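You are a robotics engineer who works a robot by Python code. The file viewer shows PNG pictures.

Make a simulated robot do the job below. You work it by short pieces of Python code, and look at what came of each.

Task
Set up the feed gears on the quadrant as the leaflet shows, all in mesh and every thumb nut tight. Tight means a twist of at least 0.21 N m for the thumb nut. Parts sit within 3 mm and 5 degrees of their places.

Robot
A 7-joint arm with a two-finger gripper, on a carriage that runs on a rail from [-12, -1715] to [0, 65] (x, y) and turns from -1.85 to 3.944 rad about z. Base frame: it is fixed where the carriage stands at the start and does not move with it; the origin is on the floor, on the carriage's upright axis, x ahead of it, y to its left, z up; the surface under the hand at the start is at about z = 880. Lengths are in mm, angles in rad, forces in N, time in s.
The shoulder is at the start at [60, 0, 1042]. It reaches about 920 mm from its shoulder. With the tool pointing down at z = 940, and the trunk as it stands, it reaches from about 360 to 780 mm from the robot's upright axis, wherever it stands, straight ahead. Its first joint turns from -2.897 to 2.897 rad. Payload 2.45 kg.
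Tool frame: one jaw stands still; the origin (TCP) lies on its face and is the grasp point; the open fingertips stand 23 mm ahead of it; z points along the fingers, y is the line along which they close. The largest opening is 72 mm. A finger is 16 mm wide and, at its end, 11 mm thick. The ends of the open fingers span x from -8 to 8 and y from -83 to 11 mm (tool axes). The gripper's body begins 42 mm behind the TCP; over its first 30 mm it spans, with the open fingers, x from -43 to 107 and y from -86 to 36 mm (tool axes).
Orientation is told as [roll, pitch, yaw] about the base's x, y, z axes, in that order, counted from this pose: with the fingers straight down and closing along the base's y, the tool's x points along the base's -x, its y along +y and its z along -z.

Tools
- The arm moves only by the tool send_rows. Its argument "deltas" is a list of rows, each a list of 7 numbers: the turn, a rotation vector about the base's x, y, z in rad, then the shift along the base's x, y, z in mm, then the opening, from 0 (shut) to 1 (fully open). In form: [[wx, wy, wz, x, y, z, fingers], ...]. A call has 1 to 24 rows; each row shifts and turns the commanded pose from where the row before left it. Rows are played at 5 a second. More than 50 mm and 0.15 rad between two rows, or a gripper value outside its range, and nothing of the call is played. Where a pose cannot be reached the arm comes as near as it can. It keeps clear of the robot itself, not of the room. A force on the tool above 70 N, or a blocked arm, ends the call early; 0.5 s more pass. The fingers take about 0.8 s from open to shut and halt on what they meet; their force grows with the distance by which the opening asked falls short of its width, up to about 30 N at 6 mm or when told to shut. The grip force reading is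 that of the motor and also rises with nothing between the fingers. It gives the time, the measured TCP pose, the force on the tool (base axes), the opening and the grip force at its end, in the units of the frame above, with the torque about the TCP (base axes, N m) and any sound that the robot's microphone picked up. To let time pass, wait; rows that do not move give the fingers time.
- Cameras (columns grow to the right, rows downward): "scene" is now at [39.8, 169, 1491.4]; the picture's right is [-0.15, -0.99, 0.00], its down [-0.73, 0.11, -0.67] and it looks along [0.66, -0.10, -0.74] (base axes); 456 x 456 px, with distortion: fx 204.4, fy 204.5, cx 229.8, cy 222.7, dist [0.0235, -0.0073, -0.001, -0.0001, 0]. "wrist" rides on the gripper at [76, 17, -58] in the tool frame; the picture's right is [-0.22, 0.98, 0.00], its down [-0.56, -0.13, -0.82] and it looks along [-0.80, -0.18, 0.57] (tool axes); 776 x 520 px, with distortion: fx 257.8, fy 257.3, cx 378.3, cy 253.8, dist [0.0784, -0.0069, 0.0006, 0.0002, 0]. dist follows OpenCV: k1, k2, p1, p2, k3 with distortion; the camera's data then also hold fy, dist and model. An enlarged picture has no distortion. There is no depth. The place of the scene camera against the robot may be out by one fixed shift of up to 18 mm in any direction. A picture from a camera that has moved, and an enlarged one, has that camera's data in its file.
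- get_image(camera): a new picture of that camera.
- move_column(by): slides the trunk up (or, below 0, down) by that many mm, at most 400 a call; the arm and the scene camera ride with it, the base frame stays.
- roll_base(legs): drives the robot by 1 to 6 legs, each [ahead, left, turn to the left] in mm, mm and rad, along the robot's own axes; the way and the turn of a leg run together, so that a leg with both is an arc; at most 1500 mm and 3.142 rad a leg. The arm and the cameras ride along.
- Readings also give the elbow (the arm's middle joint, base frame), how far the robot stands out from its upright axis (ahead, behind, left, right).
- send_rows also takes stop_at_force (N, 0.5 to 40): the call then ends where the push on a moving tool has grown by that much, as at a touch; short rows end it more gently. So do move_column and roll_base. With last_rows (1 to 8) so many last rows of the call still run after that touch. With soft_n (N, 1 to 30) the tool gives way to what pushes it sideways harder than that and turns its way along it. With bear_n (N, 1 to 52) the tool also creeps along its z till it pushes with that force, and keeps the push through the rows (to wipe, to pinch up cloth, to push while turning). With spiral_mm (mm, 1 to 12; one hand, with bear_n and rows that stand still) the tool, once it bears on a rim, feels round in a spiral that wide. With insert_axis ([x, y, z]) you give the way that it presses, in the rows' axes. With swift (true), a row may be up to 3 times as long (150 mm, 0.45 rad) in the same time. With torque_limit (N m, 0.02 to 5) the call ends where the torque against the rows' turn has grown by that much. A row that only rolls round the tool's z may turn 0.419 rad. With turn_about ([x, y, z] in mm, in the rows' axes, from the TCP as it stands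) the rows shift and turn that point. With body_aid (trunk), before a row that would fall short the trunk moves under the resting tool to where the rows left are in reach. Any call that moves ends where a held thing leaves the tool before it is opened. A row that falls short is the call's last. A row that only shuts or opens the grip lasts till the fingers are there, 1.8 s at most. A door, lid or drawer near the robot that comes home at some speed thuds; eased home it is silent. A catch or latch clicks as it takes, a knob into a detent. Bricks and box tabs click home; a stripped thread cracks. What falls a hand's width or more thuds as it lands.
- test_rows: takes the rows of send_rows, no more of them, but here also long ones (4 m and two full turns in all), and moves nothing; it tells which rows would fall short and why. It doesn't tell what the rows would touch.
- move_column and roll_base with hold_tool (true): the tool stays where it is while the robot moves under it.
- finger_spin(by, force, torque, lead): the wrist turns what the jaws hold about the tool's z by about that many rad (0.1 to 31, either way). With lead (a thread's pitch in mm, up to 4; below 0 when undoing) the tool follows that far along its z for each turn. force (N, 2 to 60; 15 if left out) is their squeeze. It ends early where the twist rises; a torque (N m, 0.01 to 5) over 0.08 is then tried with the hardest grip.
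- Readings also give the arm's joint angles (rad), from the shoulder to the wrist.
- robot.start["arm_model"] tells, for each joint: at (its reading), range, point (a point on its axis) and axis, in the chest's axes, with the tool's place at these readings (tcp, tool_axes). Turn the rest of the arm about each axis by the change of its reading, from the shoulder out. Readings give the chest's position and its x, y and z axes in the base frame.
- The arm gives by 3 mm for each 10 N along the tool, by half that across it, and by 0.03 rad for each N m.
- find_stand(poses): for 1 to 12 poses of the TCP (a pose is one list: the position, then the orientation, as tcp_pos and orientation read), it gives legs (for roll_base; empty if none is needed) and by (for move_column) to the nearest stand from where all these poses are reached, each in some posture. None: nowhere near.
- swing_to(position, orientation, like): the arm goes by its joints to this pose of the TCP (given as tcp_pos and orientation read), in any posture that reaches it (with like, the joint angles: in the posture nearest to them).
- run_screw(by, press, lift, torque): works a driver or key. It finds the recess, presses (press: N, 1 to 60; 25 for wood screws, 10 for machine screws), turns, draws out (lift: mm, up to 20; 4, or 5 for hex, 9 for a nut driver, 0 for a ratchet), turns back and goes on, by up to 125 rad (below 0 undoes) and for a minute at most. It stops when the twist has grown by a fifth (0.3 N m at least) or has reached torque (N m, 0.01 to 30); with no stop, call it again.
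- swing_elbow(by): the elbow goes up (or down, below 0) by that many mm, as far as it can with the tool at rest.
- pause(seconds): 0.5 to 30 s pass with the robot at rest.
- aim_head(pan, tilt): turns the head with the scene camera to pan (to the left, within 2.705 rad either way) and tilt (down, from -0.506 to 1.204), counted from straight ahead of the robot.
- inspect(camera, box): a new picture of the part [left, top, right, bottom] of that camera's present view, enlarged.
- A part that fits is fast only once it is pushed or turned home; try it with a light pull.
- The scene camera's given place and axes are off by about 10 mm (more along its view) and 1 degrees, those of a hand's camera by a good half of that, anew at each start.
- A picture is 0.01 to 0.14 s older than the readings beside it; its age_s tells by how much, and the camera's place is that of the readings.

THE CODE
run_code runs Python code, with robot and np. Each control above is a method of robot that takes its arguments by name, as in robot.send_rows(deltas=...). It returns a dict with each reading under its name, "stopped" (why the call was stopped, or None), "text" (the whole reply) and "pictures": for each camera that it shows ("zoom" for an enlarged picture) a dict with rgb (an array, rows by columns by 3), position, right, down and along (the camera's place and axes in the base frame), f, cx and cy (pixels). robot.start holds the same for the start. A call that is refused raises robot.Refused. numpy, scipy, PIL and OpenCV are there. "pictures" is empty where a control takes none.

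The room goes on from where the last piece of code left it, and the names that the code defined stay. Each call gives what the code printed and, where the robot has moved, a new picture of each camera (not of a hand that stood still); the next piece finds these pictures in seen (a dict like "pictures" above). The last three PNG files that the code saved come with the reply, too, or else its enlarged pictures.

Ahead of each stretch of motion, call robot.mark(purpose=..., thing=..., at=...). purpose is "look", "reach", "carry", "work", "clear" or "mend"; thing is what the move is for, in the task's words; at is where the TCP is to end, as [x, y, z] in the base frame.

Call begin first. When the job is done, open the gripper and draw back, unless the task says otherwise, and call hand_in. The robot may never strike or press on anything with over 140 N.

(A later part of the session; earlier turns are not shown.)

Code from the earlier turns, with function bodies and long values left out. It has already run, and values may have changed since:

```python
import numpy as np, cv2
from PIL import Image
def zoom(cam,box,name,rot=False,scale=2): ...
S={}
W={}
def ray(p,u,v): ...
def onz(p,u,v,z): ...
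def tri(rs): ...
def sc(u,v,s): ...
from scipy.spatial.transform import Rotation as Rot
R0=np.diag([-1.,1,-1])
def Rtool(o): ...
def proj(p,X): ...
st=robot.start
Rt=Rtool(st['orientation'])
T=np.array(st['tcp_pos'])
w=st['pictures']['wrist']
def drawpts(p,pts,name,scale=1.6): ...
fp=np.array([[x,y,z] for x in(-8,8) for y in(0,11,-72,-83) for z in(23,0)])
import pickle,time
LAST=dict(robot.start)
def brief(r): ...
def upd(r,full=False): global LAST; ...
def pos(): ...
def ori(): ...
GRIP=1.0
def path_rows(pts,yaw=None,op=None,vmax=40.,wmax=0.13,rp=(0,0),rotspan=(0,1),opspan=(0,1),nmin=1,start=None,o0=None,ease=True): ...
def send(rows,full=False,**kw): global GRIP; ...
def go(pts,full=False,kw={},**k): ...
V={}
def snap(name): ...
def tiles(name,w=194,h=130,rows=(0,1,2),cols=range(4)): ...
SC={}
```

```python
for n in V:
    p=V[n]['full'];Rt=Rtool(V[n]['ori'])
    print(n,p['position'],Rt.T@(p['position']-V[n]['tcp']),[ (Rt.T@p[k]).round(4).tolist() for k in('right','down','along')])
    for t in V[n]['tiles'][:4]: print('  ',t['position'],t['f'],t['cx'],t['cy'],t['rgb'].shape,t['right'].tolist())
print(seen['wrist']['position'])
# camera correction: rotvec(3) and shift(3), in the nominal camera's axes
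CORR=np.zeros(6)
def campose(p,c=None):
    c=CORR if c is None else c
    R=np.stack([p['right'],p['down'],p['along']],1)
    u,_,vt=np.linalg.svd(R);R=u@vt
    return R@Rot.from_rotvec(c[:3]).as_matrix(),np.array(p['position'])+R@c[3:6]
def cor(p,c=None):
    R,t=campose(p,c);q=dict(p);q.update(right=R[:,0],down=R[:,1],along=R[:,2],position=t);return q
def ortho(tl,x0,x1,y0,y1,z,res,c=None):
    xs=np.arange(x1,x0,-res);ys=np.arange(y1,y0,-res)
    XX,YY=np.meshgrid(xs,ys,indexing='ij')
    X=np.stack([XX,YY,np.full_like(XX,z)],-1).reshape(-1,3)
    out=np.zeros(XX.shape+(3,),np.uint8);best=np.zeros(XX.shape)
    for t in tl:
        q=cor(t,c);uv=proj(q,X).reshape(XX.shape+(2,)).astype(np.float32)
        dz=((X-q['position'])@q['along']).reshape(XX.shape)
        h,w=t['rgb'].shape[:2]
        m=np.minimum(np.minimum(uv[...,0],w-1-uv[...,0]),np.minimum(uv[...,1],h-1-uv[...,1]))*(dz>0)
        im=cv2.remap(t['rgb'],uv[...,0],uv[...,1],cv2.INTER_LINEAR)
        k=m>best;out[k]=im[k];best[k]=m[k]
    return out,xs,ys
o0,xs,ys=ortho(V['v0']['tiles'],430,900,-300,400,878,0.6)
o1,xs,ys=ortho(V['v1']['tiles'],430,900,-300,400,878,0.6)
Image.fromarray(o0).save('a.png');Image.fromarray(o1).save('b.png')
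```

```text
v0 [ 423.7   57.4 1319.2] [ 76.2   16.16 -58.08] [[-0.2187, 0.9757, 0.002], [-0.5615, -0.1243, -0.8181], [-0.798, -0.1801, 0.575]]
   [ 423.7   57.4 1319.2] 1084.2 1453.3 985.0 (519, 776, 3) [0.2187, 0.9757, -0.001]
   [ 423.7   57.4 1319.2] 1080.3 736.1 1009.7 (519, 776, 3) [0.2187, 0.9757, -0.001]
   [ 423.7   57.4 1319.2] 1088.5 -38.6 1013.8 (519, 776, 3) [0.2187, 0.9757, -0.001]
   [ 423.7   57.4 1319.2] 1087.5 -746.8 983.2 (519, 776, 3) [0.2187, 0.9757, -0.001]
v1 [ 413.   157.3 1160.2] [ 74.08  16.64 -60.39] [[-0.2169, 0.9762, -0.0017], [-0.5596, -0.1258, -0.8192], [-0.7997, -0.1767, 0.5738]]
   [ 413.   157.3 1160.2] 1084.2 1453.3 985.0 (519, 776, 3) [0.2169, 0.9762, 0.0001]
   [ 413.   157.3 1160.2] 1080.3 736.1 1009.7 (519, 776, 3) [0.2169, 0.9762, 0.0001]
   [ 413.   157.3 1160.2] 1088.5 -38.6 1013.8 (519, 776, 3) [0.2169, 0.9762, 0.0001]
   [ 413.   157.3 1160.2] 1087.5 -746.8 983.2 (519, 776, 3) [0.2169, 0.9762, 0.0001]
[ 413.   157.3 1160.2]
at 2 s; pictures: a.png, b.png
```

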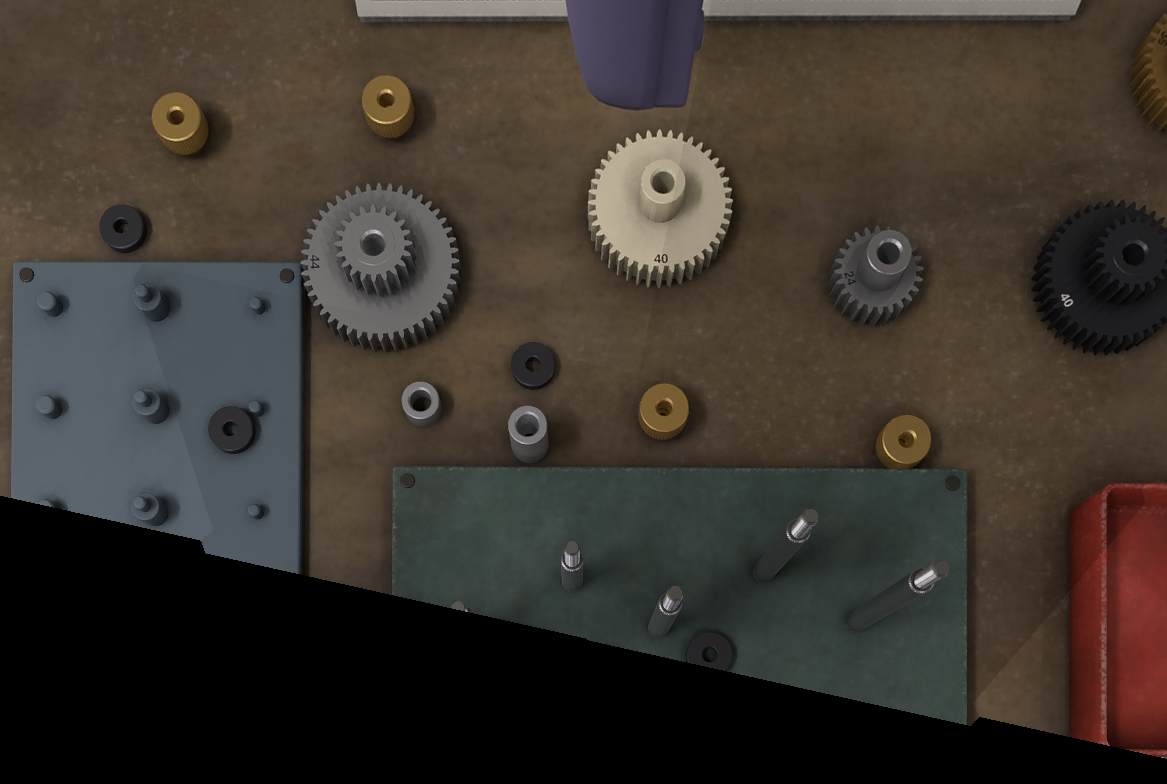

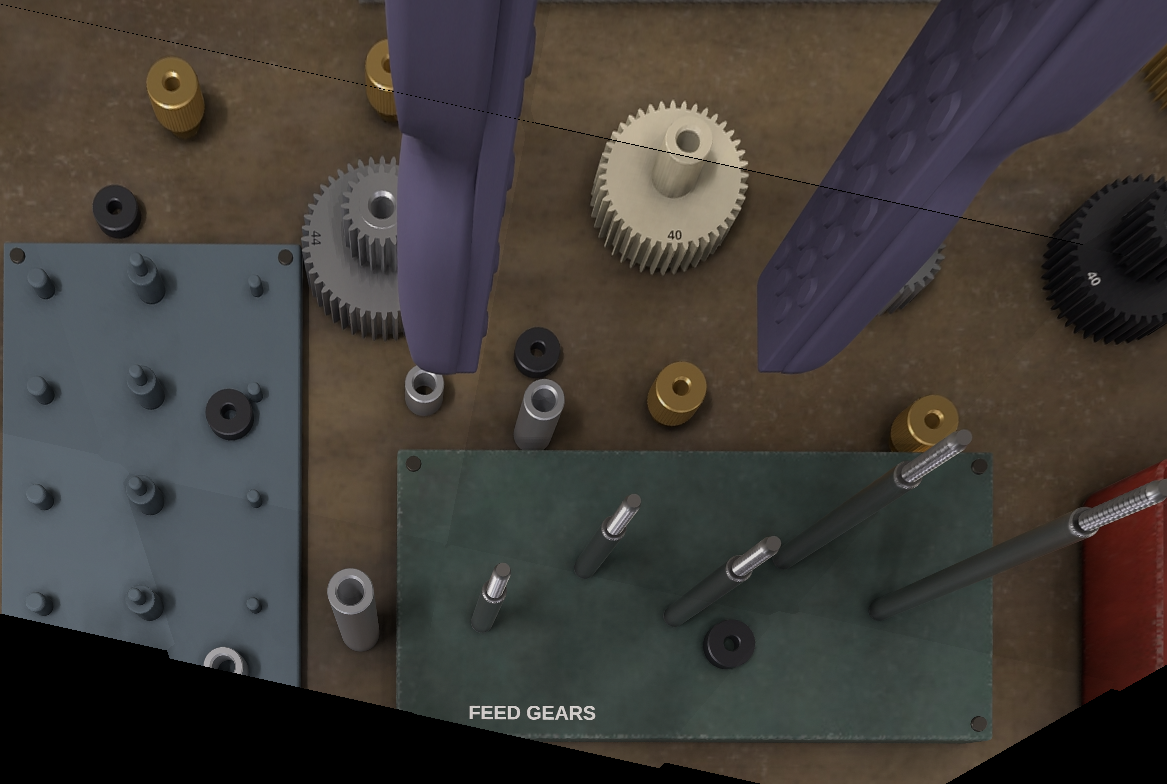

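```python
print({k:(v['position'],v['right'].tolist(),v['age_s']) for k,v in LAST['pictures'].items()})
g=robot.get_image(camera='wrist');print(g.keys(),g['text'])
print(g['pictures']['wrist']['position'])
t=robot.test_rows(deltas=[[0,0,0,0,0,0,0.6]]);print(t)
```

```text
{}
dict_keys(['stopped', 'text', 'taken', 'pictures']) taken
[ 413.   157.3 1160.2]
{'stopped': None, 'text': 'every row is in reach', 'every row is in reach': '', 'pictures': {}}
at 2 s; pictures: scene, wrist
```

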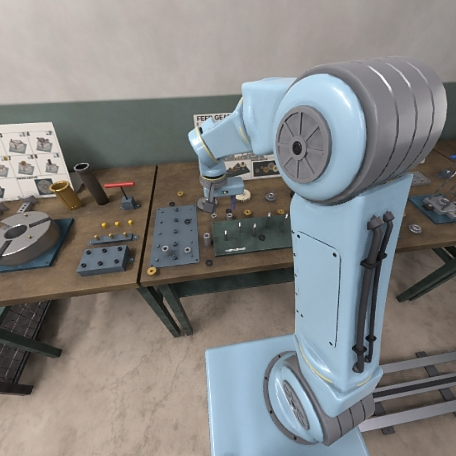

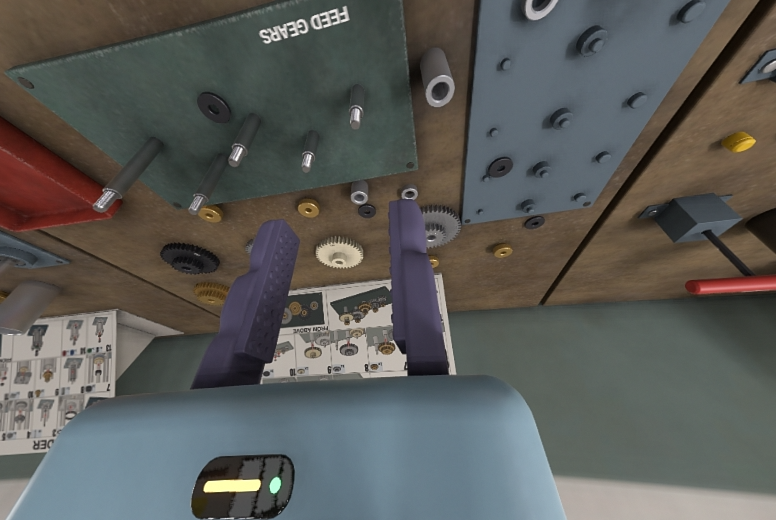

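```python
r=upd(robot.pause(seconds=0.5),True)
p=robot.get_image(camera='wrist')['pictures']['wrist']
Rt=Rtool(ori());print(p['position'],Rt.T@(p['position']-pos()),[ (Rt.T@p[k]).round(4).tolist() for k in('right','down','along')])
```

```text
clock: 2.2
tcp_pos: [487.2, 140.5, 1099.7]
orientation: [-0.001, 0.003, 0.0]
contact_force: [-0.6, 0.8, -0.7]
mean force: [-0.06, 0.35, -0.1]
ft_torque: [0.0, -0.01, -0.05]
opening: 43.9
grasp_force: 0.1
joint angles: [-0.25, 0.298, 0.082, 1.826, -0.356, 1.201, 0.012]
elbow: [210.4, 42.2, 1420.1]
trunk travel left (down, up): [-525.0, 65.0]
robot x, y, heading: [2.4, 0.5, 0.001]
stands out: [544.0, 228.0, 276.0, 1925.0]
chest position: [1.0, -0.9, 1041.0]
chest axes: [[1.0, 0.0, 0.0], [0.0, 1.0, 0.0], [0.0, 0.0, 1.0]]
head pan, tilt: [-0.155, 0.836]
[ 413.3  157.2 1160.2] [ 74.08  16.64 -60.29] [[-0.2168, 0.9762, -0.0021], [-0.5593, -0.126, -0.8194], [-0.8, -0.1764, 0.5734]]
at 2 s; pictures: scene, wrist
```

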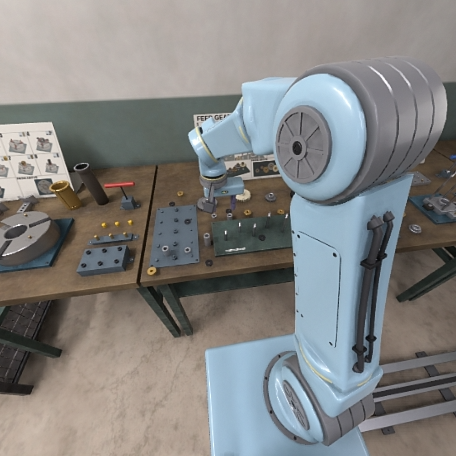

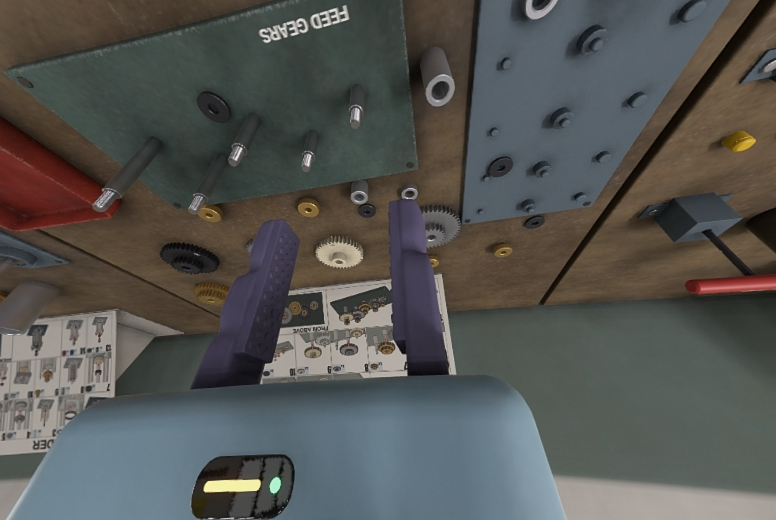

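```python
AM=robot.start['arm_model']
def fk(q,r=None):
    R=np.eye(3);t=np.zeros(3)
    for i in range(7):
        a=np.array(AM['axis'][i]);a/=np.linalg.norm(a);c=np.array(AM['point'][i])
        Ri=Rot.from_rotvec(a*(q[i]-AM['at'][i])).as_matrix()
        t=R@(c-Ri@c)+t;R=R@Ri
    X=R@np.array(AM['tcp'])+t;Rt=R@np.array(AM['tool_axes']).T
    if r is not None:
        C=np.array(r['chest axes']).T;X=C@X+np.array(r['chest position']);Rt=C@Rt
    return X,Rt
def eul(Rt): return Rot.from_matrix(Rt@R0).as_euler('xyz')
for r in(robot.start,LAST):
    X,Rt=fk(r['joint angles'],r);print(X,eul(Rt).round(4).tolist(),r['tcp_pos'])
snap('v1');tiles('v1')
def gray(im): 
    g=cv2.cvtColor(im,cv2.COLOR_RGB2GRAY).astype(np.float32);g=np.log(g+8)
    return cv2.GaussianBlur(g,(0,0),1.2)-cv2.GaussianBlur(g,(0,0),8)
for z in (860,866,872):
    o0,xs,ys=ortho(V['v0']['tiles'],430,900,-300,400,z,0.6)
    o1,xs,ys=ortho(V['v1']['tiles'],430,900,-300,400,z,0.6)
    if z==866: Image.fromarray((o0//2+o1//2)).save('a.png')
```

```text
[ 500.34   40.03 1259.76] [-0.0009, -0.0003, 0.0017] [499.9, 41.3, 1261.1]
[ 489.27  139.31 1098.77] [0.0005, 0.0043, 0.0] [487.2, 140.5, 1099.7]
at 2 s; pictures: a.png
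```

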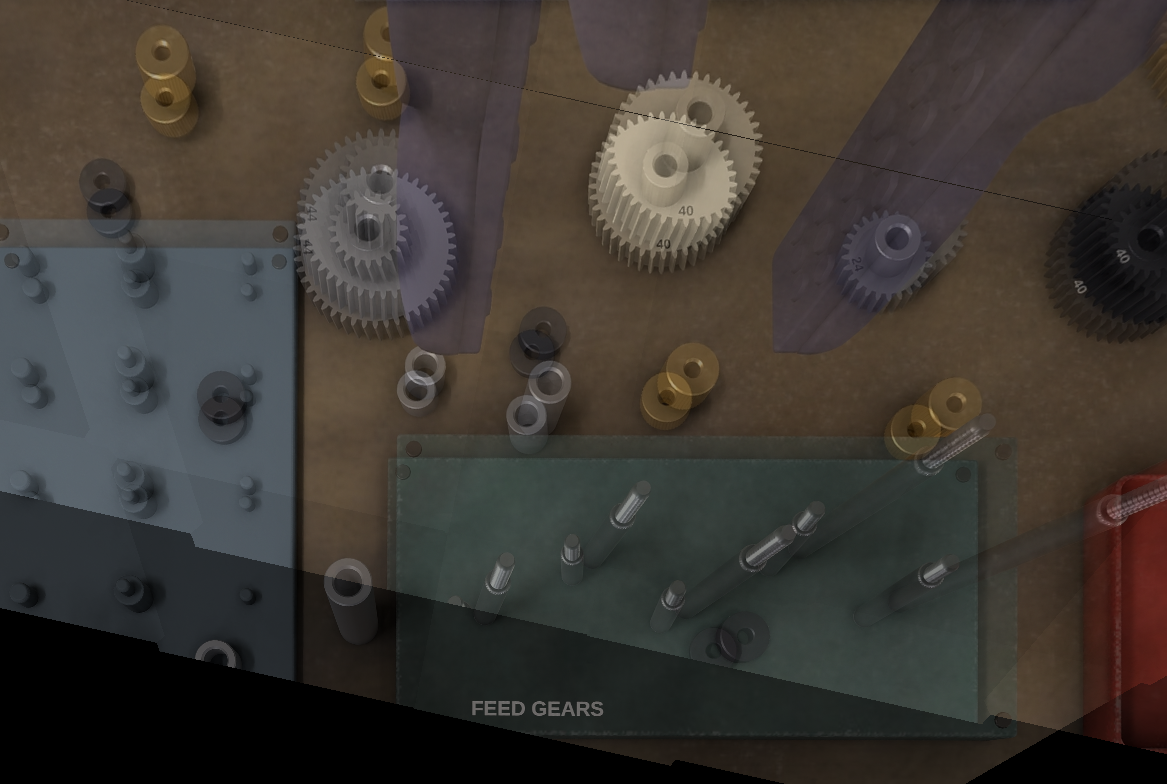

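```python
t0=time.time();robot.inspect(camera='wrist',box=[0,0,194,130]);print(time.time()-t0)
def match(g0,g1,m0,m1,half=20,srch=14,step=24,thr=0.55):
    out=[]
    H,Wd=g0.shape;b=half+srch
    for i in range(b,H-b,step):
        for j in range(b,Wd-b,step):
            if not m0[i-half:i+half+1,j-half:j+half+1].all(): continue
            if not m1[i-half:i+half+1,j-half:j+half+1].all(): continue
            a=g0[i-half:i+half+1,j-half:j+half+1]
            if a.std()<1e-3: continue
            c=cv2.matchTemplate(g1[i-b:i+b+1,j-b:j+b+1],a,cv2.TM_CCOEFF_NORMED)
            _,mx,_,(u,v)=cv2.minMaxLoc(c)
            if mx<thr or u in(0,2*srch) or v in(0,2*srch): continue
            s=c[v-1:v+2,u-1:u+2].astype(float)
            gx=(s[1,2]-s[1,0])/2;gy=(s[2,1]-s[0,1])/2
            Hs=np.array([[s[1,2]-2*s[1,1]+s[1,0],(s[2,2]-s[2,0]-s[0,2]+s[0,0])/4],[0,s[2,1]-2*s[1,1]+s[0,1]]]);Hs[1,0]=Hs[0,1]
            ev=np.linalg.eigvalsh(-Hs)
            if ev[0]<0.012 or ev[0]<0.12*ev[1]: continue
            d=-np.linalg.solve(Hs,[gx,gy])
            if abs(d).max()>1: continue
            out.append((i,j,v-srch+d[1],u-srch+d[0],mx))
    return np.array(out).reshape(-1,5)
for z in (884,896):
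    o0,xs,ys=ortho(V['v0']['tiles'],430,900,-300,400,z,0.6)
    o1,xs,ys=ortho(V['v1']['tiles'],430,900,-300,400,z,0.6)
    M=match(gray(o0),gray(o1),o0.sum(2)>0,o1.sum(2)>0)
    im=o0//2+o1//2
    for i,j,di,dj,mx in M: cv2.line(im,(int(j),int(i)),(int(j+3*dj),int(i+3*di)),(255,0,0),1);cv2.circle(im,(int(j),int(i)),2,(0,255,0),-1)
    print(z,len(M));Image.fromarray(im).save(f'm{z}.png')
```

```text
1.3516757488250732
884 376
896 468
at 2 s; pictures: m884.png, m896.png
```

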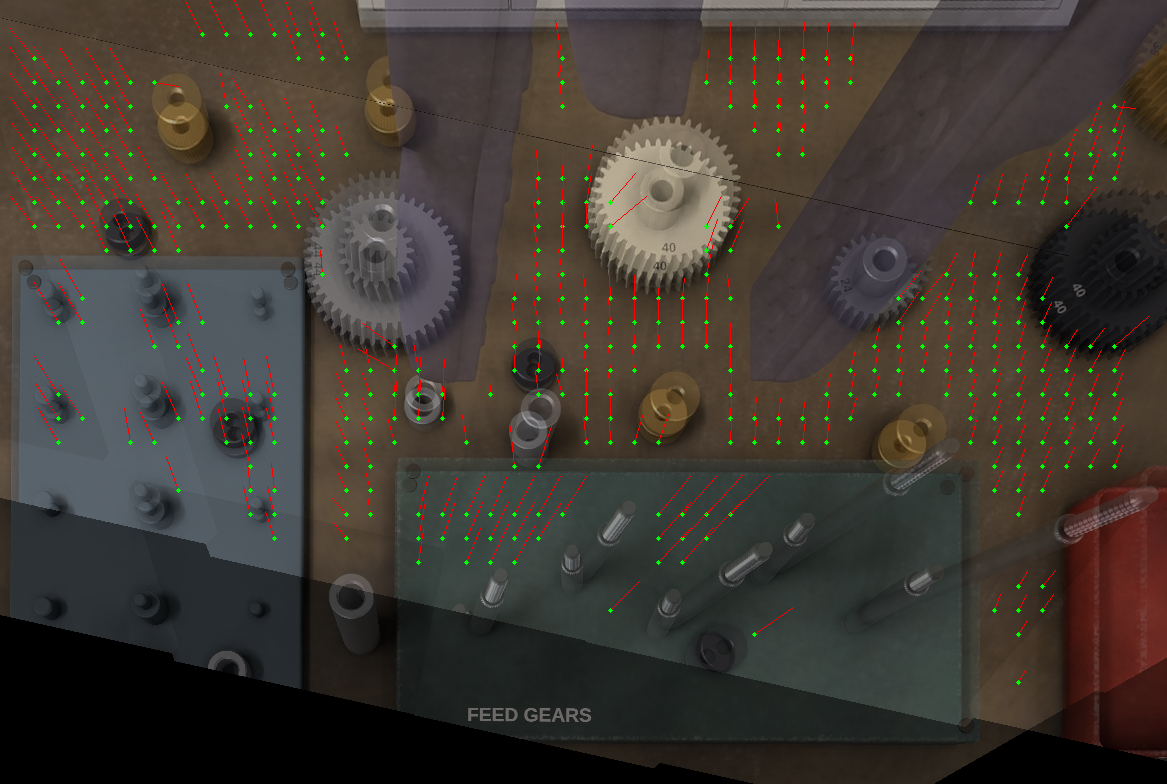

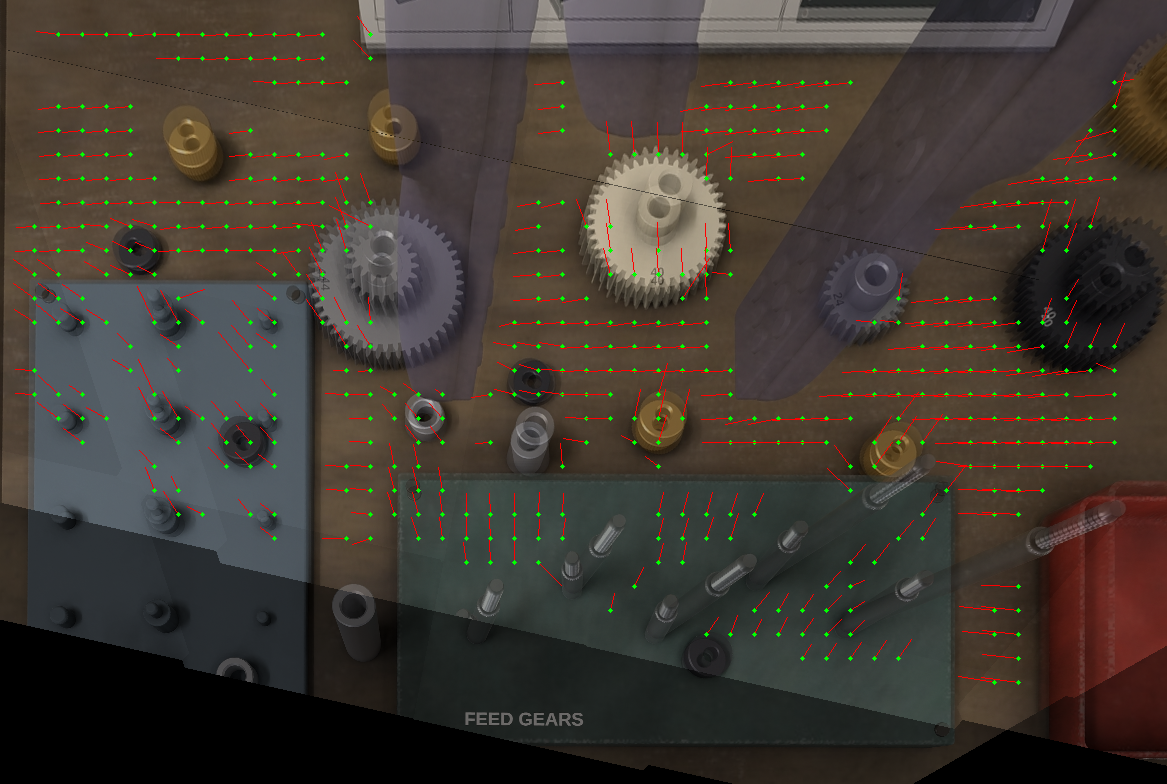

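```python
from scipy.optimize import least_squares
az=np.radians(12.58);el=np.radians(35)
Rm0=np.stack([[-np.sin(az),np.cos(az),0],[-np.sin(el)*np.cos(az),-np.sin(el)*np.sin(az),-np.cos(el)],[-np.cos(el)*np.cos(az),-np.cos(el)*np.sin(az),np.sin(el)]],1)
tm0=np.array([76.1,17,-58.])
MT=np.zeros(6)
def mount(m=None):
    m=MT if m is None else m
    return Rot.from_rotvec(m[:3]).as_matrix()@Rm0,tm0+m[3:6]
def prior(v):
    R,t=campose(v['full'],np.zeros(6));Ra=R@Rm0.T;ta=t-Ra@tm0
    Rb=Rtool(v['ori']);tb=v['tcp']
    tc,Rc=v['fk']
    v['cands']=np.array([ta,tb,tc])
    return Rot.from_matrix([Ra,Rb,Rc]).mean().as_matrix(),(ta+tb+2*tc)/4
def initview(v,r):
    v['fk']=fk(r['joint angles'],r);v['q']=r['joint angles'];v['F']=r['contact_force']
    v['Rp'],v['tp']=prior(v);Rm,tm=mount()
    v['R']=v['Rp']@Rm;v['t']=v['tp']+v['Rp']@tm
def toolpose(v):
    Rm,tm=mount();R=v['R']@Rm.T;return R,v['t']-R@tm
def cam(v,tile):
    q=dict(tile);R=v['R'];q.update(right=R[:,0],down=R[:,1],along=R[:,2],position=v['t']);return q
initview(V['v0'],robot.start);initview(V['v1'],LAST)
def ortho(v,x0,x1,y0,y1,z,res,tl=None):
    xs=np.arange(x1,x0,-res);ys=np.arange(y1,y0,-res)
    XX,YY=np.meshgrid(xs,ys,indexing='ij')
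    X=(np.stack([XX,YY,np.full_like(XX,z)],-1)-v['t'])@v['R']
    dz=X[...,2];ok=dz>1;xn=X[...,0]/np.where(ok,dz,1);yn=X[...,1]/np.where(ok,dz,1)
    out=np.zeros(XX.shape+(3,),np.uint8);best=np.full(XX.shape,-2.)
    for t in (v['tiles'] if tl is None else tl):
        u=(t['f']*xn+t['cx']).astype(np.float32);w=(t['f']*yn+t['cy']).astype(np.float32)
        h,wd=t['rgb'].shape[:2]
        m=np.where(ok,np.minimum(np.minimum(u,wd-1-u),np.minimum(w,h-1-w)),-9)
        k=m>best
        if not k.any(): continue
        src=t['rgb'];sg=0.4*res*t['f']/np.median(dz[k])
        if sg>0.6: src=cv2.GaussianBlur(src,(0,0),sg)
        im=cv2.remap(src,u,w,cv2.INTER_LINEAR,borderMode=cv2.BORDER_REPLICATE)
        out[k]=np.maximum(im[k],1);best[k]=m[k]
    return out,xs,ys
def colmask(o,kind):
    f=cv2.GaussianBlur(o,(0,0),1.5).astype(float)+1;r,g,b=f[...,0],f[...,1],f[...,2]
    if kind=='t': m=(r/g>1.08)&(r/g<1.45)&(g/b>1.08)&(r/b<2.3)&(r>30)&(r<170)
    else: m=(g/r>1.08)&(g/b>1.0)&(g>25)
    m&=o.sum(2)>0
    return cv2.morphologyEx(m.astype(np.uint8),cv2.MORPH_CLOSE,np.ones((3,3),np.uint8))>0
ZP={'t':892.,'g':905.}
def pairmatch(a,b,kind,box=(380,900,-330,400),res=0.5,half=18,srch=14,step=22):
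    va,vb=V[a],V[b];z=ZP[kind]
    o0,xs,ys=ortho(va,*box,z,res);o1,_,_=ortho(vb,*box,z,res)
    M=match(gray(o0),gray(o1),colmask(o0,kind),colmask(o1,kind),half,srch,step)
    Xa=np.stack([xs[0]-res*M[:,0],ys[0]-res*M[:,1],np.full(len(M),z)],1)
    Xb=Xa-res*np.c_[M[:,2],M[:,3],np.zeros(len(M))]
    return dict(a=a,b=b,k=kind,ra=(Xa-va['t'])@va['R'],rb=(Xb-vb['t'])@vb['R'])
def hit(R,t,r,z):
    d=r@R.T;return t+d*((z-t[2])/d[:,2])[:,None]
PM={}
EXTRA=[]
def BA(names,sp=0.8,sr=0.0015,verbose=True):
    global MT
    base={n:(V[n]['R'].copy(),V[n]['t'].copy()) for n in names}
    pm=[m for m in PM.values() if m['a'] in names and m['b'] in names and len(m['ra'])]
    def unpack(x):
        return {n:(Rot.from_rotvec(x[8+6*i:11+6*i]*1e-2).as_matrix()@base[n][0],base[n][1]+x[11+6*i:14+6*i]) for i,n in enumerate(names)},np.r_[x[:3]*1e-2,x[3:6]],{'t':x[6],'g':x[7]}
    def res(x,parts=False):
        P,m,z=unpack(x);Rm,tm=mount(m);o=[];o2=[m[:3]/0.012,m[3:]/5]
        for q in pm:
            e=(hit(*P[q['a']],q['ra'],z[q['k']])-hit(*P[q['b']],q['rb'],z[q['k']]))[:,:2]
            o.append(e)
        for n in names:
            R=P[n][0]@Rm.T;t=P[n][1]-R@tm
            o2+= [Rot.from_matrix(R@V[n]['Rp'].T).as_rotvec()/sr,(t-V[n]['tp'])/sp]
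        for f in EXTRA: o2.append(np.atleast_1d(f(P,m,z)))
        if parts: return o,o2
        e=np.concatenate(o)/0.25;nn=np.linalg.norm(e,axis=1,keepdims=True)+1e-9
        e=e/nn*np.sqrt(np.log1p(nn**2))
        return np.r_[e.ravel(),np.concatenate(o2)]
    x0=np.r_[MT[:3]*100,MT[3:],ZP['t'],ZP['g'],np.zeros(6*len(names))]
    s=least_squares(res,x0,max_nfev=60)
    P,MT,z=unpack(s.x);ZP.update(z)
    for n in names: V[n]['R'],V[n]['t']=P[n]
    if verbose:
        o,o2=res(s.x,True)
        print('match',[(q['a'],q['b'],q['k'],len(e),round(float(np.median(np.linalg.norm(e,axis=1))),3)) for q,e in zip(pm,o)])
        sd=np.sqrt(np.diag(np.linalg.inv(s.jac.T@s.jac)))
        print('mount rot(deg)',np.degrees(MT[:3]),'t',mount()[1],'sd',np.degrees(sd[:3]*1e-2),sd[3:8],ZP)
        for n in names:
            R,t=toolpose(V[n]);print(n,t,'d',t-V[n]['tp'],'rot mrad',1e3*Rot.from_matrix(R@V[n]['Rp'].T).as_rotvec())
        if EXTRA: print('extra',[np.round(e,2) for e in o2[-len(EXTRA):]])
for it in range(2):
    for k in 'tg': PM['v0','v1',k]=pairmatch('v0','v1',k)
    BA(['v0','v1'])
```

```text
match [('v0', 'v1', 't', 500, 0.159), ('v0', 'v1', 'g', 82, 0.183)]
mount rot(deg) [-0.04 -0.2  -0.36] t [ 76.23  16.98 -58.19] sd [0.08 0.08 0.48] [5.   5.   5.   5.46 5.43] {'t': np.float64(887.4789619318562), 'g': np.float64(901.8683173859188)}
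v0 [ 499.72   40.87 1259.91] d [-0.34  0.46 -0.5 ] rot mrad [ 0.35 -1.39 -0.51]
v1 [ 489.1   139.41 1100.31] d [ 0.34 -0.46  0.5 ] rot mrad [-0.34  1.33  0.61]
match [('v0', 'v1', 't', 527, 0.167), ('v0', 'v1', 'g', 96, 0.188)]
mount rot(deg) [-0.01 -0.17 -0.32] t [ 76.22  16.98 -58.2 ] sd [0.08 0.08 0.48] [5.   5.   5.   5.46 5.43] {'t': np.float64(887.8752055127884), 'g': np.float64(902.2536990491725)}
v0 [ 499.74   41.01 1259.91] d [-0.32  0.59 -0.51] rot mrad [ 0.25 -1.17 -0.49]
v1 [ 489.07  139.27 1100.32] d [ 0.32 -0.59  0.51] rot mrad [-0.25  1.12  0.57]
at 2 s; pictures: none, as the robot has not moved
```

```python
W['f3']=robot.inspect(camera='wrist',box=[215,205,344,291])['pictures']['zoom']
def show(p,name,scale=1.6,gam=0.7,pts=None,crop=None):
    im=p['rgb']
    im=np.clip(255*(im/255.)**gam,0,255).astype(np.uint8)
    x0,y0=(0,0) if crop is None else crop[:2]
    if crop is not None: im=im[crop[1]:crop[3],crop[0]:crop[2]]
    im=cv2.resize(im,None,fx=scale,fy=scale,interpolation=cv2.INTER_CUBIC)
    if pts is not None:
        for u,v in pts: cv2.circle(im,(int(round((u-x0+.5)*scale-.5)),int(round((v-y0+.5)*scale-.5))),1,(255,0,0),-1)
    Image.fromarray(im).save(name)
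show(W['f3'],'a.png')
```

```text
at 2 s; pictures: a.png
```

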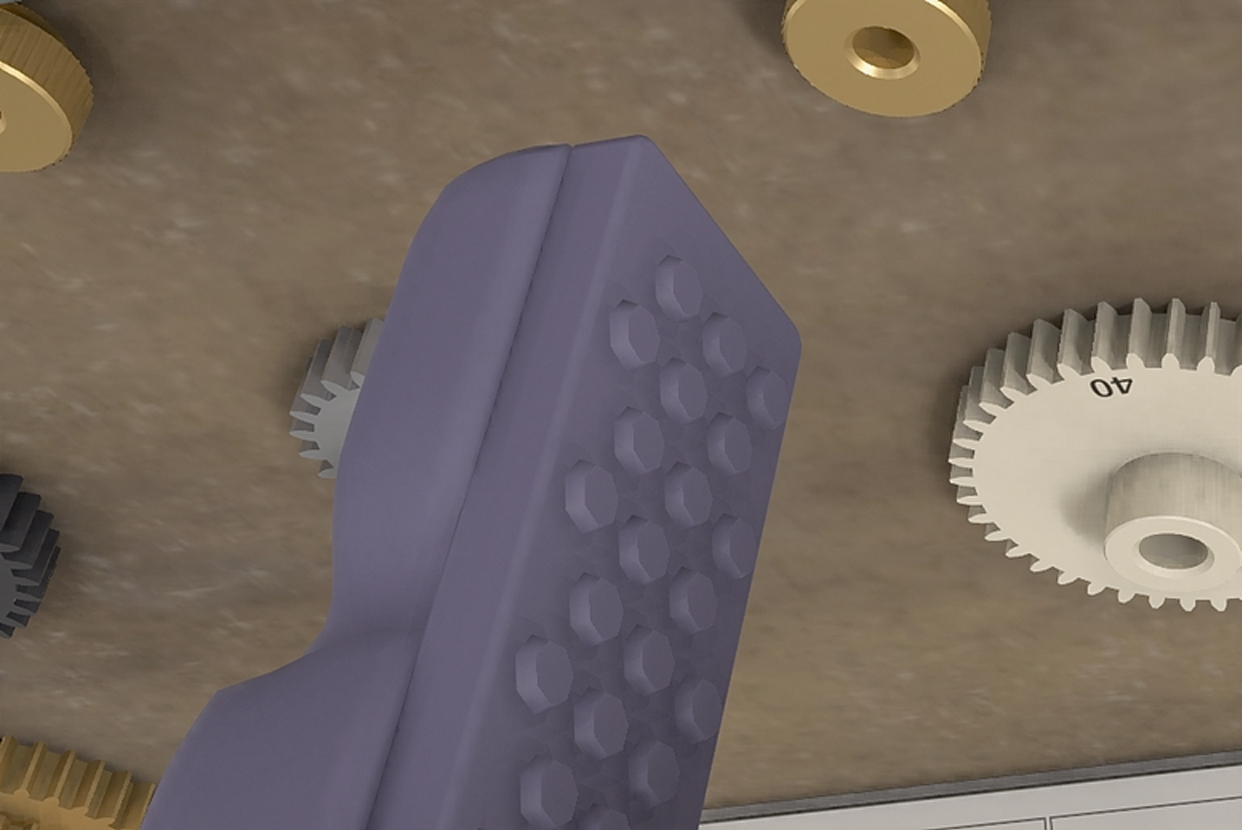

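```python
def tray(p,u,v):
    Rm,tm=mount();d=Rm@np.array([(u-p['cx'])/p['f'],(v-p['cy'])/p['f'],1]);return tm.copy(),d/np.linalg.norm(d)
cp=[((695,125),(645,133)),((899,314),(803,337)),((731,275),(683,288)),((669,325),(638,338)),((791,328),(727,345)),((845,377),(770,398)),((530,657),(548,677)),((603,484),(594,499))]
for a,b in cp:
    o1,d1=tray(W['f2'],*sc(*a,1.6));o2,d2=tray(W['f3'],*sc(*b,1.6))
    x,e=tri([(o1+[0,71.9,0],d1),(o2+[0,43.9,0],d2)]);print(x,np.array(e))
o,d=tray(W['f1'],*sc(425,157,1.6))
for s in (100,105,110,115): print(o+d*s)
```

```text
[ 2.93  2.93 18.78] [0.09 0.09]
[-12.28   3.19  18.66] [0.08 0.08]
[-1.26  3.81 12.95] [0.09 0.09]
[0.56 3.54 8.79] [0.07 0.07]
[-5.82  3.55 13.18] [0.11 0.11]
[-9.71  3.82 12.89] [0.09 0.09]
[ 0.46  3.43 -8.14] [0.03 0.03]
[0.34 3.31 0.47] [0.07 0.07]
[ 7.92  6.27 14.05]
[ 4.5   5.74 17.66]
[ 1.09  5.2  21.27]
[-2.33  4.67 24.88]
at 2 s; pictures: none, as the robot has not moved
```

```python
EXTRA.clear();EXTRA.append(lambda P,m,z:(mount(m)[1]-np.array([80.9,11.8,-53.9]))/0.6)
BA(['v0','v1'])
def sheet(items,name,cols=5,size=240,gam=0.75):
    ims=[]
    for lab,im in items:
        im=cv2.resize(np.clip(255*(im/255.)**gam,0,255).astype(np.uint8),(size,size),interpolation=cv2.INTER_AREA if im.shape[0]>size else cv2.INTER_CUBIC)
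        cv2.putText(im,lab,(3,14),cv2.FONT_HERSHEY_SIMPLEX,0.45,(255,255,0),1);ims.append(im)
    while len(ims)%cols: ims.append(np.zeros_like(ims[0]))
    Image.fromarray(np.vstack([np.hstack(ims[i:i+cols]) for i in range(0,len(ims),cols)])).save(name)
for n,f in(('v0','a.png'),('v1','b.png')):
    o,xs,ys=ortho(V[n],400,900,-330,370,ZP['t'],0.5);Image.fromarray(o).save(f)
```

```text
match [('v0', 'v1', 't', 527, 0.166), ('v0', 'v1', 'g', 96, 0.188)]
mount rot(deg) [-0.01 -0.17 -0.32] t [ 80.83  11.87 -53.96] sd [0.08 0.08 0.48] [0.6  0.6  0.6  2.27 2.19] {'t': np.float64(883.6886490366195), 'g': np.float64(898.0653426940374)}
v0 [ 499.74   41.01 1259.91] d [-0.32  0.6  -0.5 ] rot mrad [ 0.25 -1.17 -0.49]
v1 [ 489.08  139.27 1100.32] d [ 0.32 -0.6   0.51] rot mrad [-0.25  1.12  0.58]
extra [array([-0.11,  0.12, -0.1 ])]
at 2 s; pictures: a.png, b.png
```

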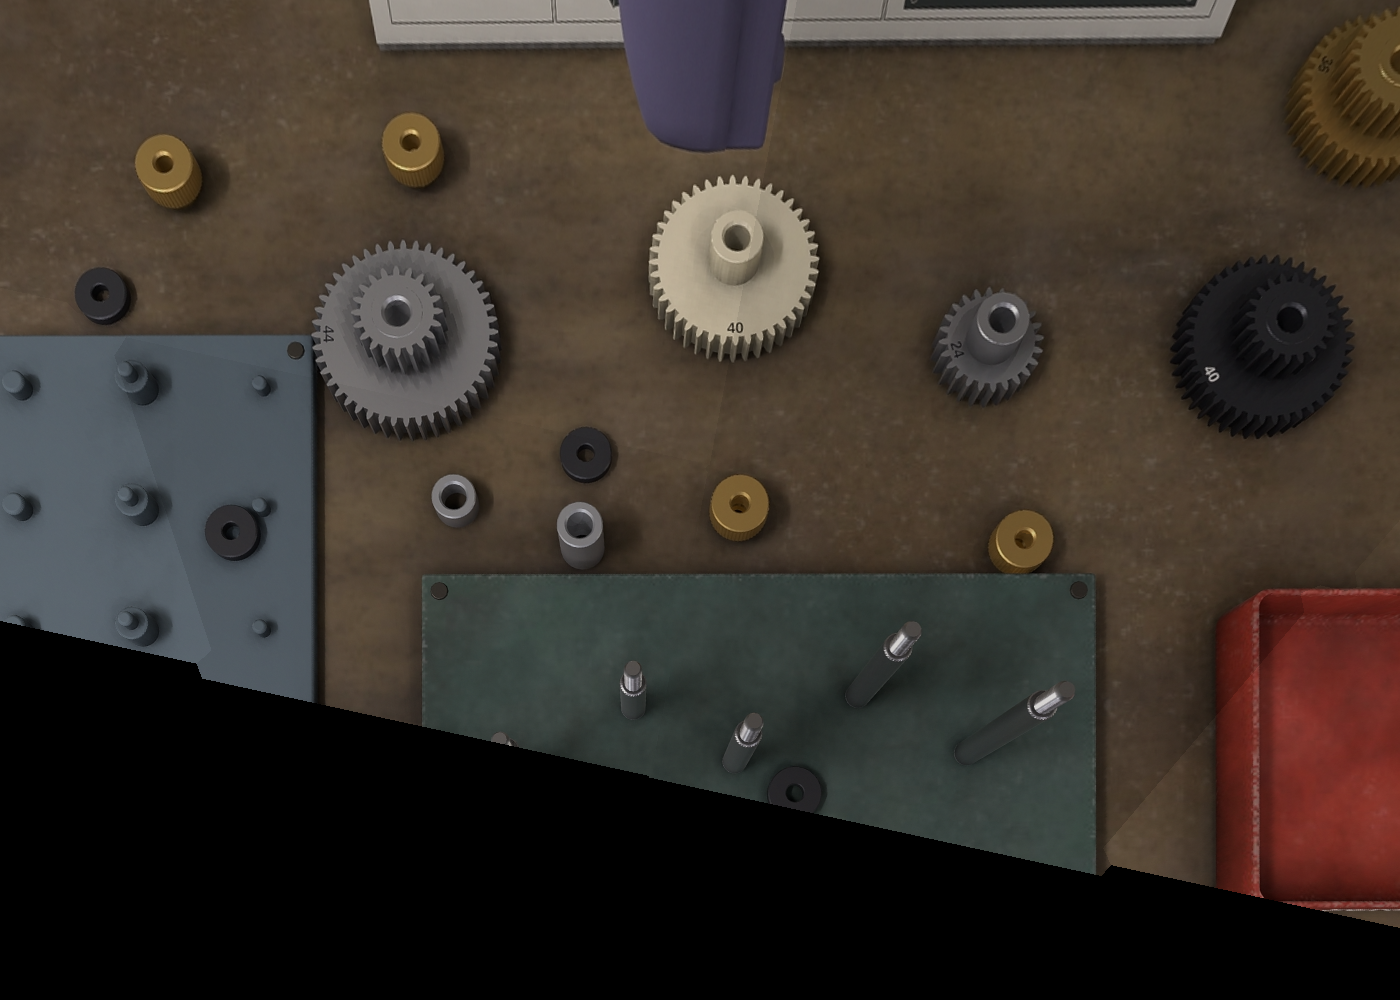

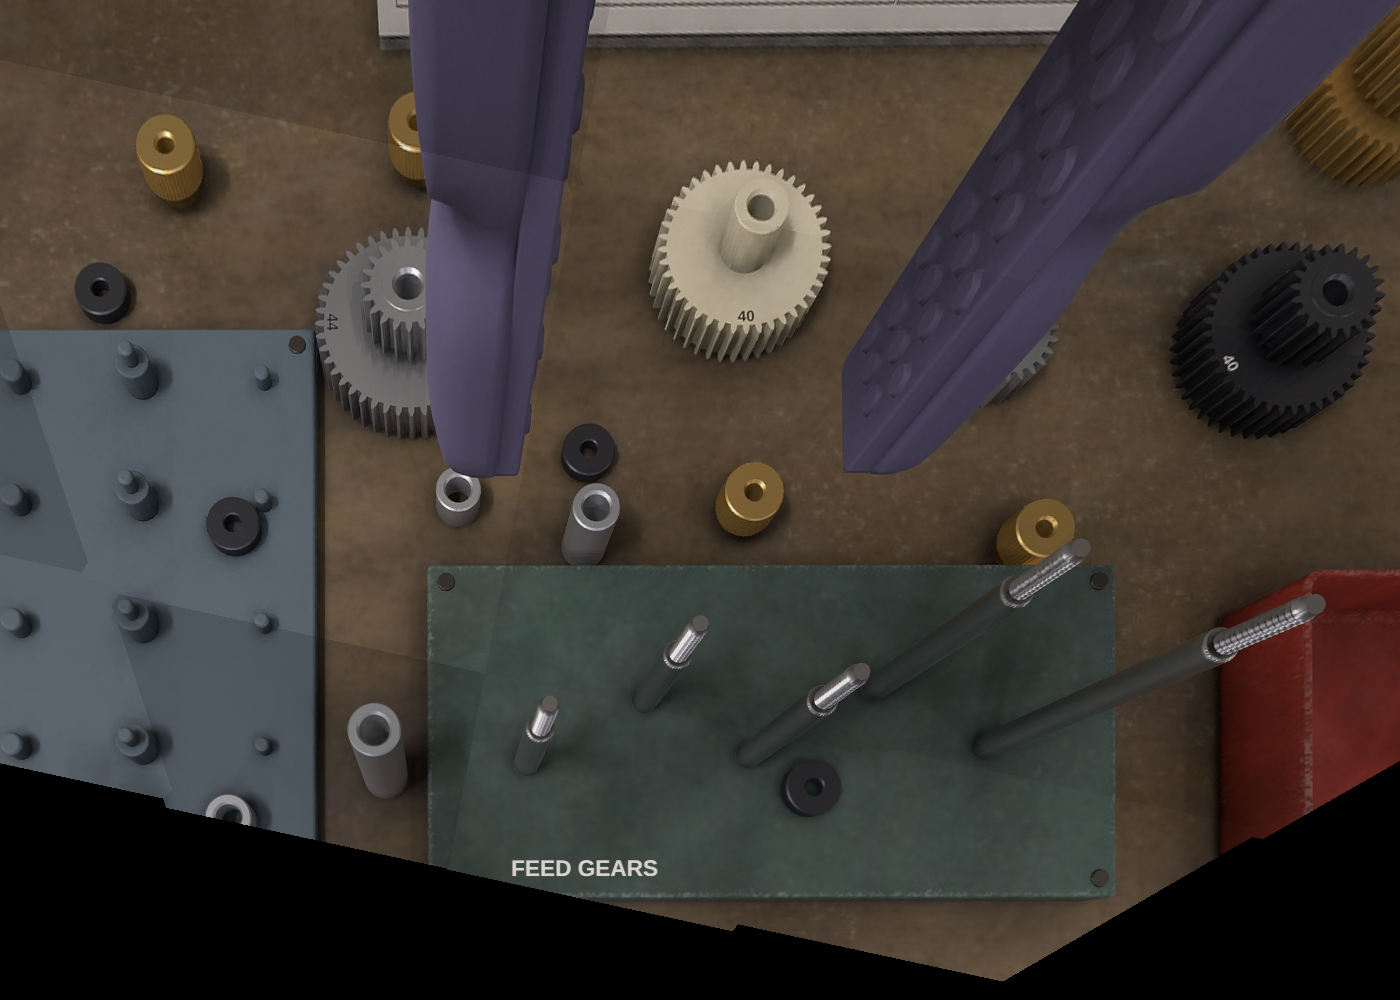

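```python
def oray(n,j,i,z=None,x1=900,y1=370,res=0.5):
    X=np.array([x1-res*i,y1-res*j,ZP['t'] if z is None else z]);d=X-V[n]['t'];return V[n]['t'],d/np.linalg.norm(d)
pp=dict(st1=((501,739),(550,704)),st2=((632,668),(700,623)),st3=((753,721),(861,671)),st4=((912,629),(1081,546)),st5=((1066,690),(1315,603)),
 S1=((454,497),(458,489)),M=((580,524),(596,507)),wB=((586,453),(589,448)),wQ=((795,793),(814,787)),wBlue=((231,531),(233,523)),wL=((101,293),(100,288)),
 nA=((740,502),(755,490)),nR=((1024,538),(1046,527)),nB=((410,141),(414,121)),nC=((163,163),(165,143)),
 cream=((737,237),(761,206)),grey=((397,312),(409,285)),black=((1292,318),(1337,291)),blueplate=((296,351),(297,344)),screw=((439,591),(446,582)))
OB={}
for k,(a,b) in pp.items():
    x,e=tri([oray('v0',*a),oray('v1',*b)]);OB[k]=x;print(k,x,round(x[2]-ZP['t'],1),round(x[2]-ZP['g'],1),np.array(e))
for a,b in(('st1','st2'),('st2','st3'),('st3','st4'),('st4','st5')): print(np.linalg.norm((OB[a]-OB[b])[:2]))
# longest spacer from its top and foot in v1
for z in (925,930,935,940):
    o,d=oray('v1',374,730);print(z,o+d*(z-o[2])/d[2])
print(900-.5*776,370-.5*386)
```

```text
st1 [512.93 109.02 951.64] 68.0 53.6 [0.08 0.08]
st2 [542.08  53.81 953.57] 69.9 55.5 [0.02 0.02]
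st3 [516.     5.14 967.77] 84.1 69.7 [0.08 0.08]
st4 [547.77 -54.29 981.63] 97.9 83.6 [0.22 0.22]
st5 [ 519.96 -106.93  995.26] 111.6 97.2 [0.28 0.28]
S1 [646.44 141.18 893.39] 9.7 -4.7 [0.25 0.25]
M [626.46  78.61 906.44] 22.7 8.4 [0.06 0.06]
wB [670.52  76.86 889.02] 5.3 -9.0 [0.22 0.22]
wQ [499.78 -24.02 902.37] 18.7 4.3 [0.04 0.04]
wBlue [628.77 249.15 895.13] 11.4 -2.9 [0.02 0.02]
wL [750.07 316.94 888.21] 4.5 -9.9 [0.21 0.21]
nA [640.33   1.97 899.85] 16.2 1.8 [0.03 0.03]
nR [ 622.84 -134.62  900.04] 16.4 2.0 [0.1 0.1]
nB [816.5  161.89 897.76] 14.1 -0.3 [0.58 0.58]
nC [803.22 279.39 900.06] 16.4 2.0 [0.12 0.12]
cream [760.09   4.68 909.29] 25.6 11.2 [0.18 0.18]
grey [724.39 164.25 909.5 ] 25.8 11.4 [0.15 0.15]
black [ 722.23 -256.71  908.88] 25.2 10.8 [0.09 0.09]
blueplate [719.76 219.52 890.53] 6.8 -7.5 [0.21 0.21]
screw [598.24 147.21 898.22] 14.5 0.2 [0.01 0.01]
62.4360978220031
55.221552400037965
67.39630705110123
59.531506691366005
925 [515.71 178.13 925.  ]
930 [513.37 177.54 930.  ]
935 [511.04 176.95 935.  ]
940 [508.7  176.36 940.  ]
512.0 177.0
at 2 s; pictures: none, as the robot has not moved
```

```python
OFF=np.zeros(3);ROFF=np.eye(3)
def pos(): return fk(LAST['joint angles'],LAST)[0]+OFF
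def ori(): return eul(ROFF@fk(LAST['joint angles'],LAST)[1])
def setoff(v):
    global OFF,ROFF
    R,t=toolpose(v);OFF=t-v['fk'][0];ROFF=R@v['fk'][1].T
def brief(r):
    print('t',r['clock'],'est',pos(),(ori()*1e3).round(1),'read',r['tcp_pos'],'F',r['contact_force'],'T',r['ft_torque'],'open',r['opening'],'gf',r['grasp_force'],'stop',r['stopped'],{k:v for k,v in r.items() if 'sound' in k or 'mean' in k or 'heard' in k})
def snap(name,rows=(0,1)):
    p=robot.get_image(camera='wrist')['pictures']['wrist']
    v=V[name]=dict(full=p,tcp=np.array(LAST['tcp_pos']),ori=np.array(LAST['orientation']),open=LAST['opening'])
    tiles(name,rows=rows);initview(v,LAST)
    Rm,tm=mount();R=Rtool(ori());v['R']=R@Rm;v['t']=pos()+R@tm
    return v
setoff(V['v1']);print(pos(),ori())
robot.mark(purpose='reach',thing='longest spacer',at=[512,191,978])
r=go([512,191,978],yaw=0,op=34)
v=snap('v2',rows=(0,1,2));print(v['cands'])
for it in range(2):
    for a in('v0','v1'):
        for k in 'tg': PM[a,'v2',k]=pairmatch(a,'v2',k)
    BA(['v0','v1','v2'])
```

```text
[ 489.08  139.27 1100.32] [-0.  0.  0.]
t 3.6 est [513.41 190.03 977.98] [-2.7 -4.6  4.3] read [512.4, 189.9, 977.3] F [-0.1, 0.6, 0.1] T [-0.03, -0.02, 0.0] open 34.0 gf 0.0 stop None {}
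[[512.51 191.27 977.46]
 [512.4  189.9  977.3 ]
 [513.6  190.07 976.42]]
match [('v0', 'v1', 't', 527, 0.171), ('v0', 'v1', 'g', 96, 0.278), ('v0', 'v2', 't', 428, 0.08), ('v0', 'v2', 'g', 27, 0.185), ('v1', 'v2', 't', 280, 0.182), ('v1', 'v2', 'g', 62, 0.387)]
mount rot(deg) [ 0.02 -0.2  -0.2 ] t [ 80.83  11.87 -53.97] sd [0.05 0.06 0.36] [0.6  0.6  0.6  1.25 1.21] {'t': np.float64(882.4838772053785), 'g': np.float64(896.3962251133526)}
v0 [ 499.76   41.06 1259.76] d [-0.3   0.65 -0.66] rot mrad [ 0.37 -1.22 -0.21]
v1 [ 489.41  139.67 1099.65] d [ 0.65 -0.19 -0.16] rot mrad [-0.15  1.14  0.61]
v2 [512.67 189.87 977.74] d [-0.35 -0.46  0.84] rot mrad [-0.22  0.02 -0.34]
extra [array([-0.12,  0.12, -0.12])]
match [('v0', 'v1', 't', 527, 0.168), ('v0', 'v1', 'g', 96, 0.274), ('v0', 'v2', 't', 425, 0.079), ('v0', 'v2', 'g', 29, 0.24), ('v1', 'v2', 't', 280, 0.165), ('v1', 'v2', 'g', 69, 0.367)]
mount rot(deg) [ 0.01 -0.2  -0.19] t [ 80.83  11.87 -53.97] sd [0.05 0.06 0.36] [0.6  0.6  0.6  1.25 1.21] {'t': np.float64(882.470342778255), 'g': np.float64(896.3911399221837)}
v0 [ 499.76   41.03 1259.74] d [-0.3   0.61 -0.68] rot mrad [ 0.44 -1.23 -0.2 ]
v1 [ 489.41  139.67 1099.66] d [ 0.65 -0.2  -0.15] rot mrad [-0.14  1.13  0.63]
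v2 [512.67 189.91 977.76] d [-0.35 -0.41  0.85] rot mrad [-0.29  0.05 -0.38]
extra [array([-0.12,  0.12, -0.12])]
at 4 s; pictures: scene, wrist, 083_zoom.png, 084_zoom.png, 085_zoom.png
```

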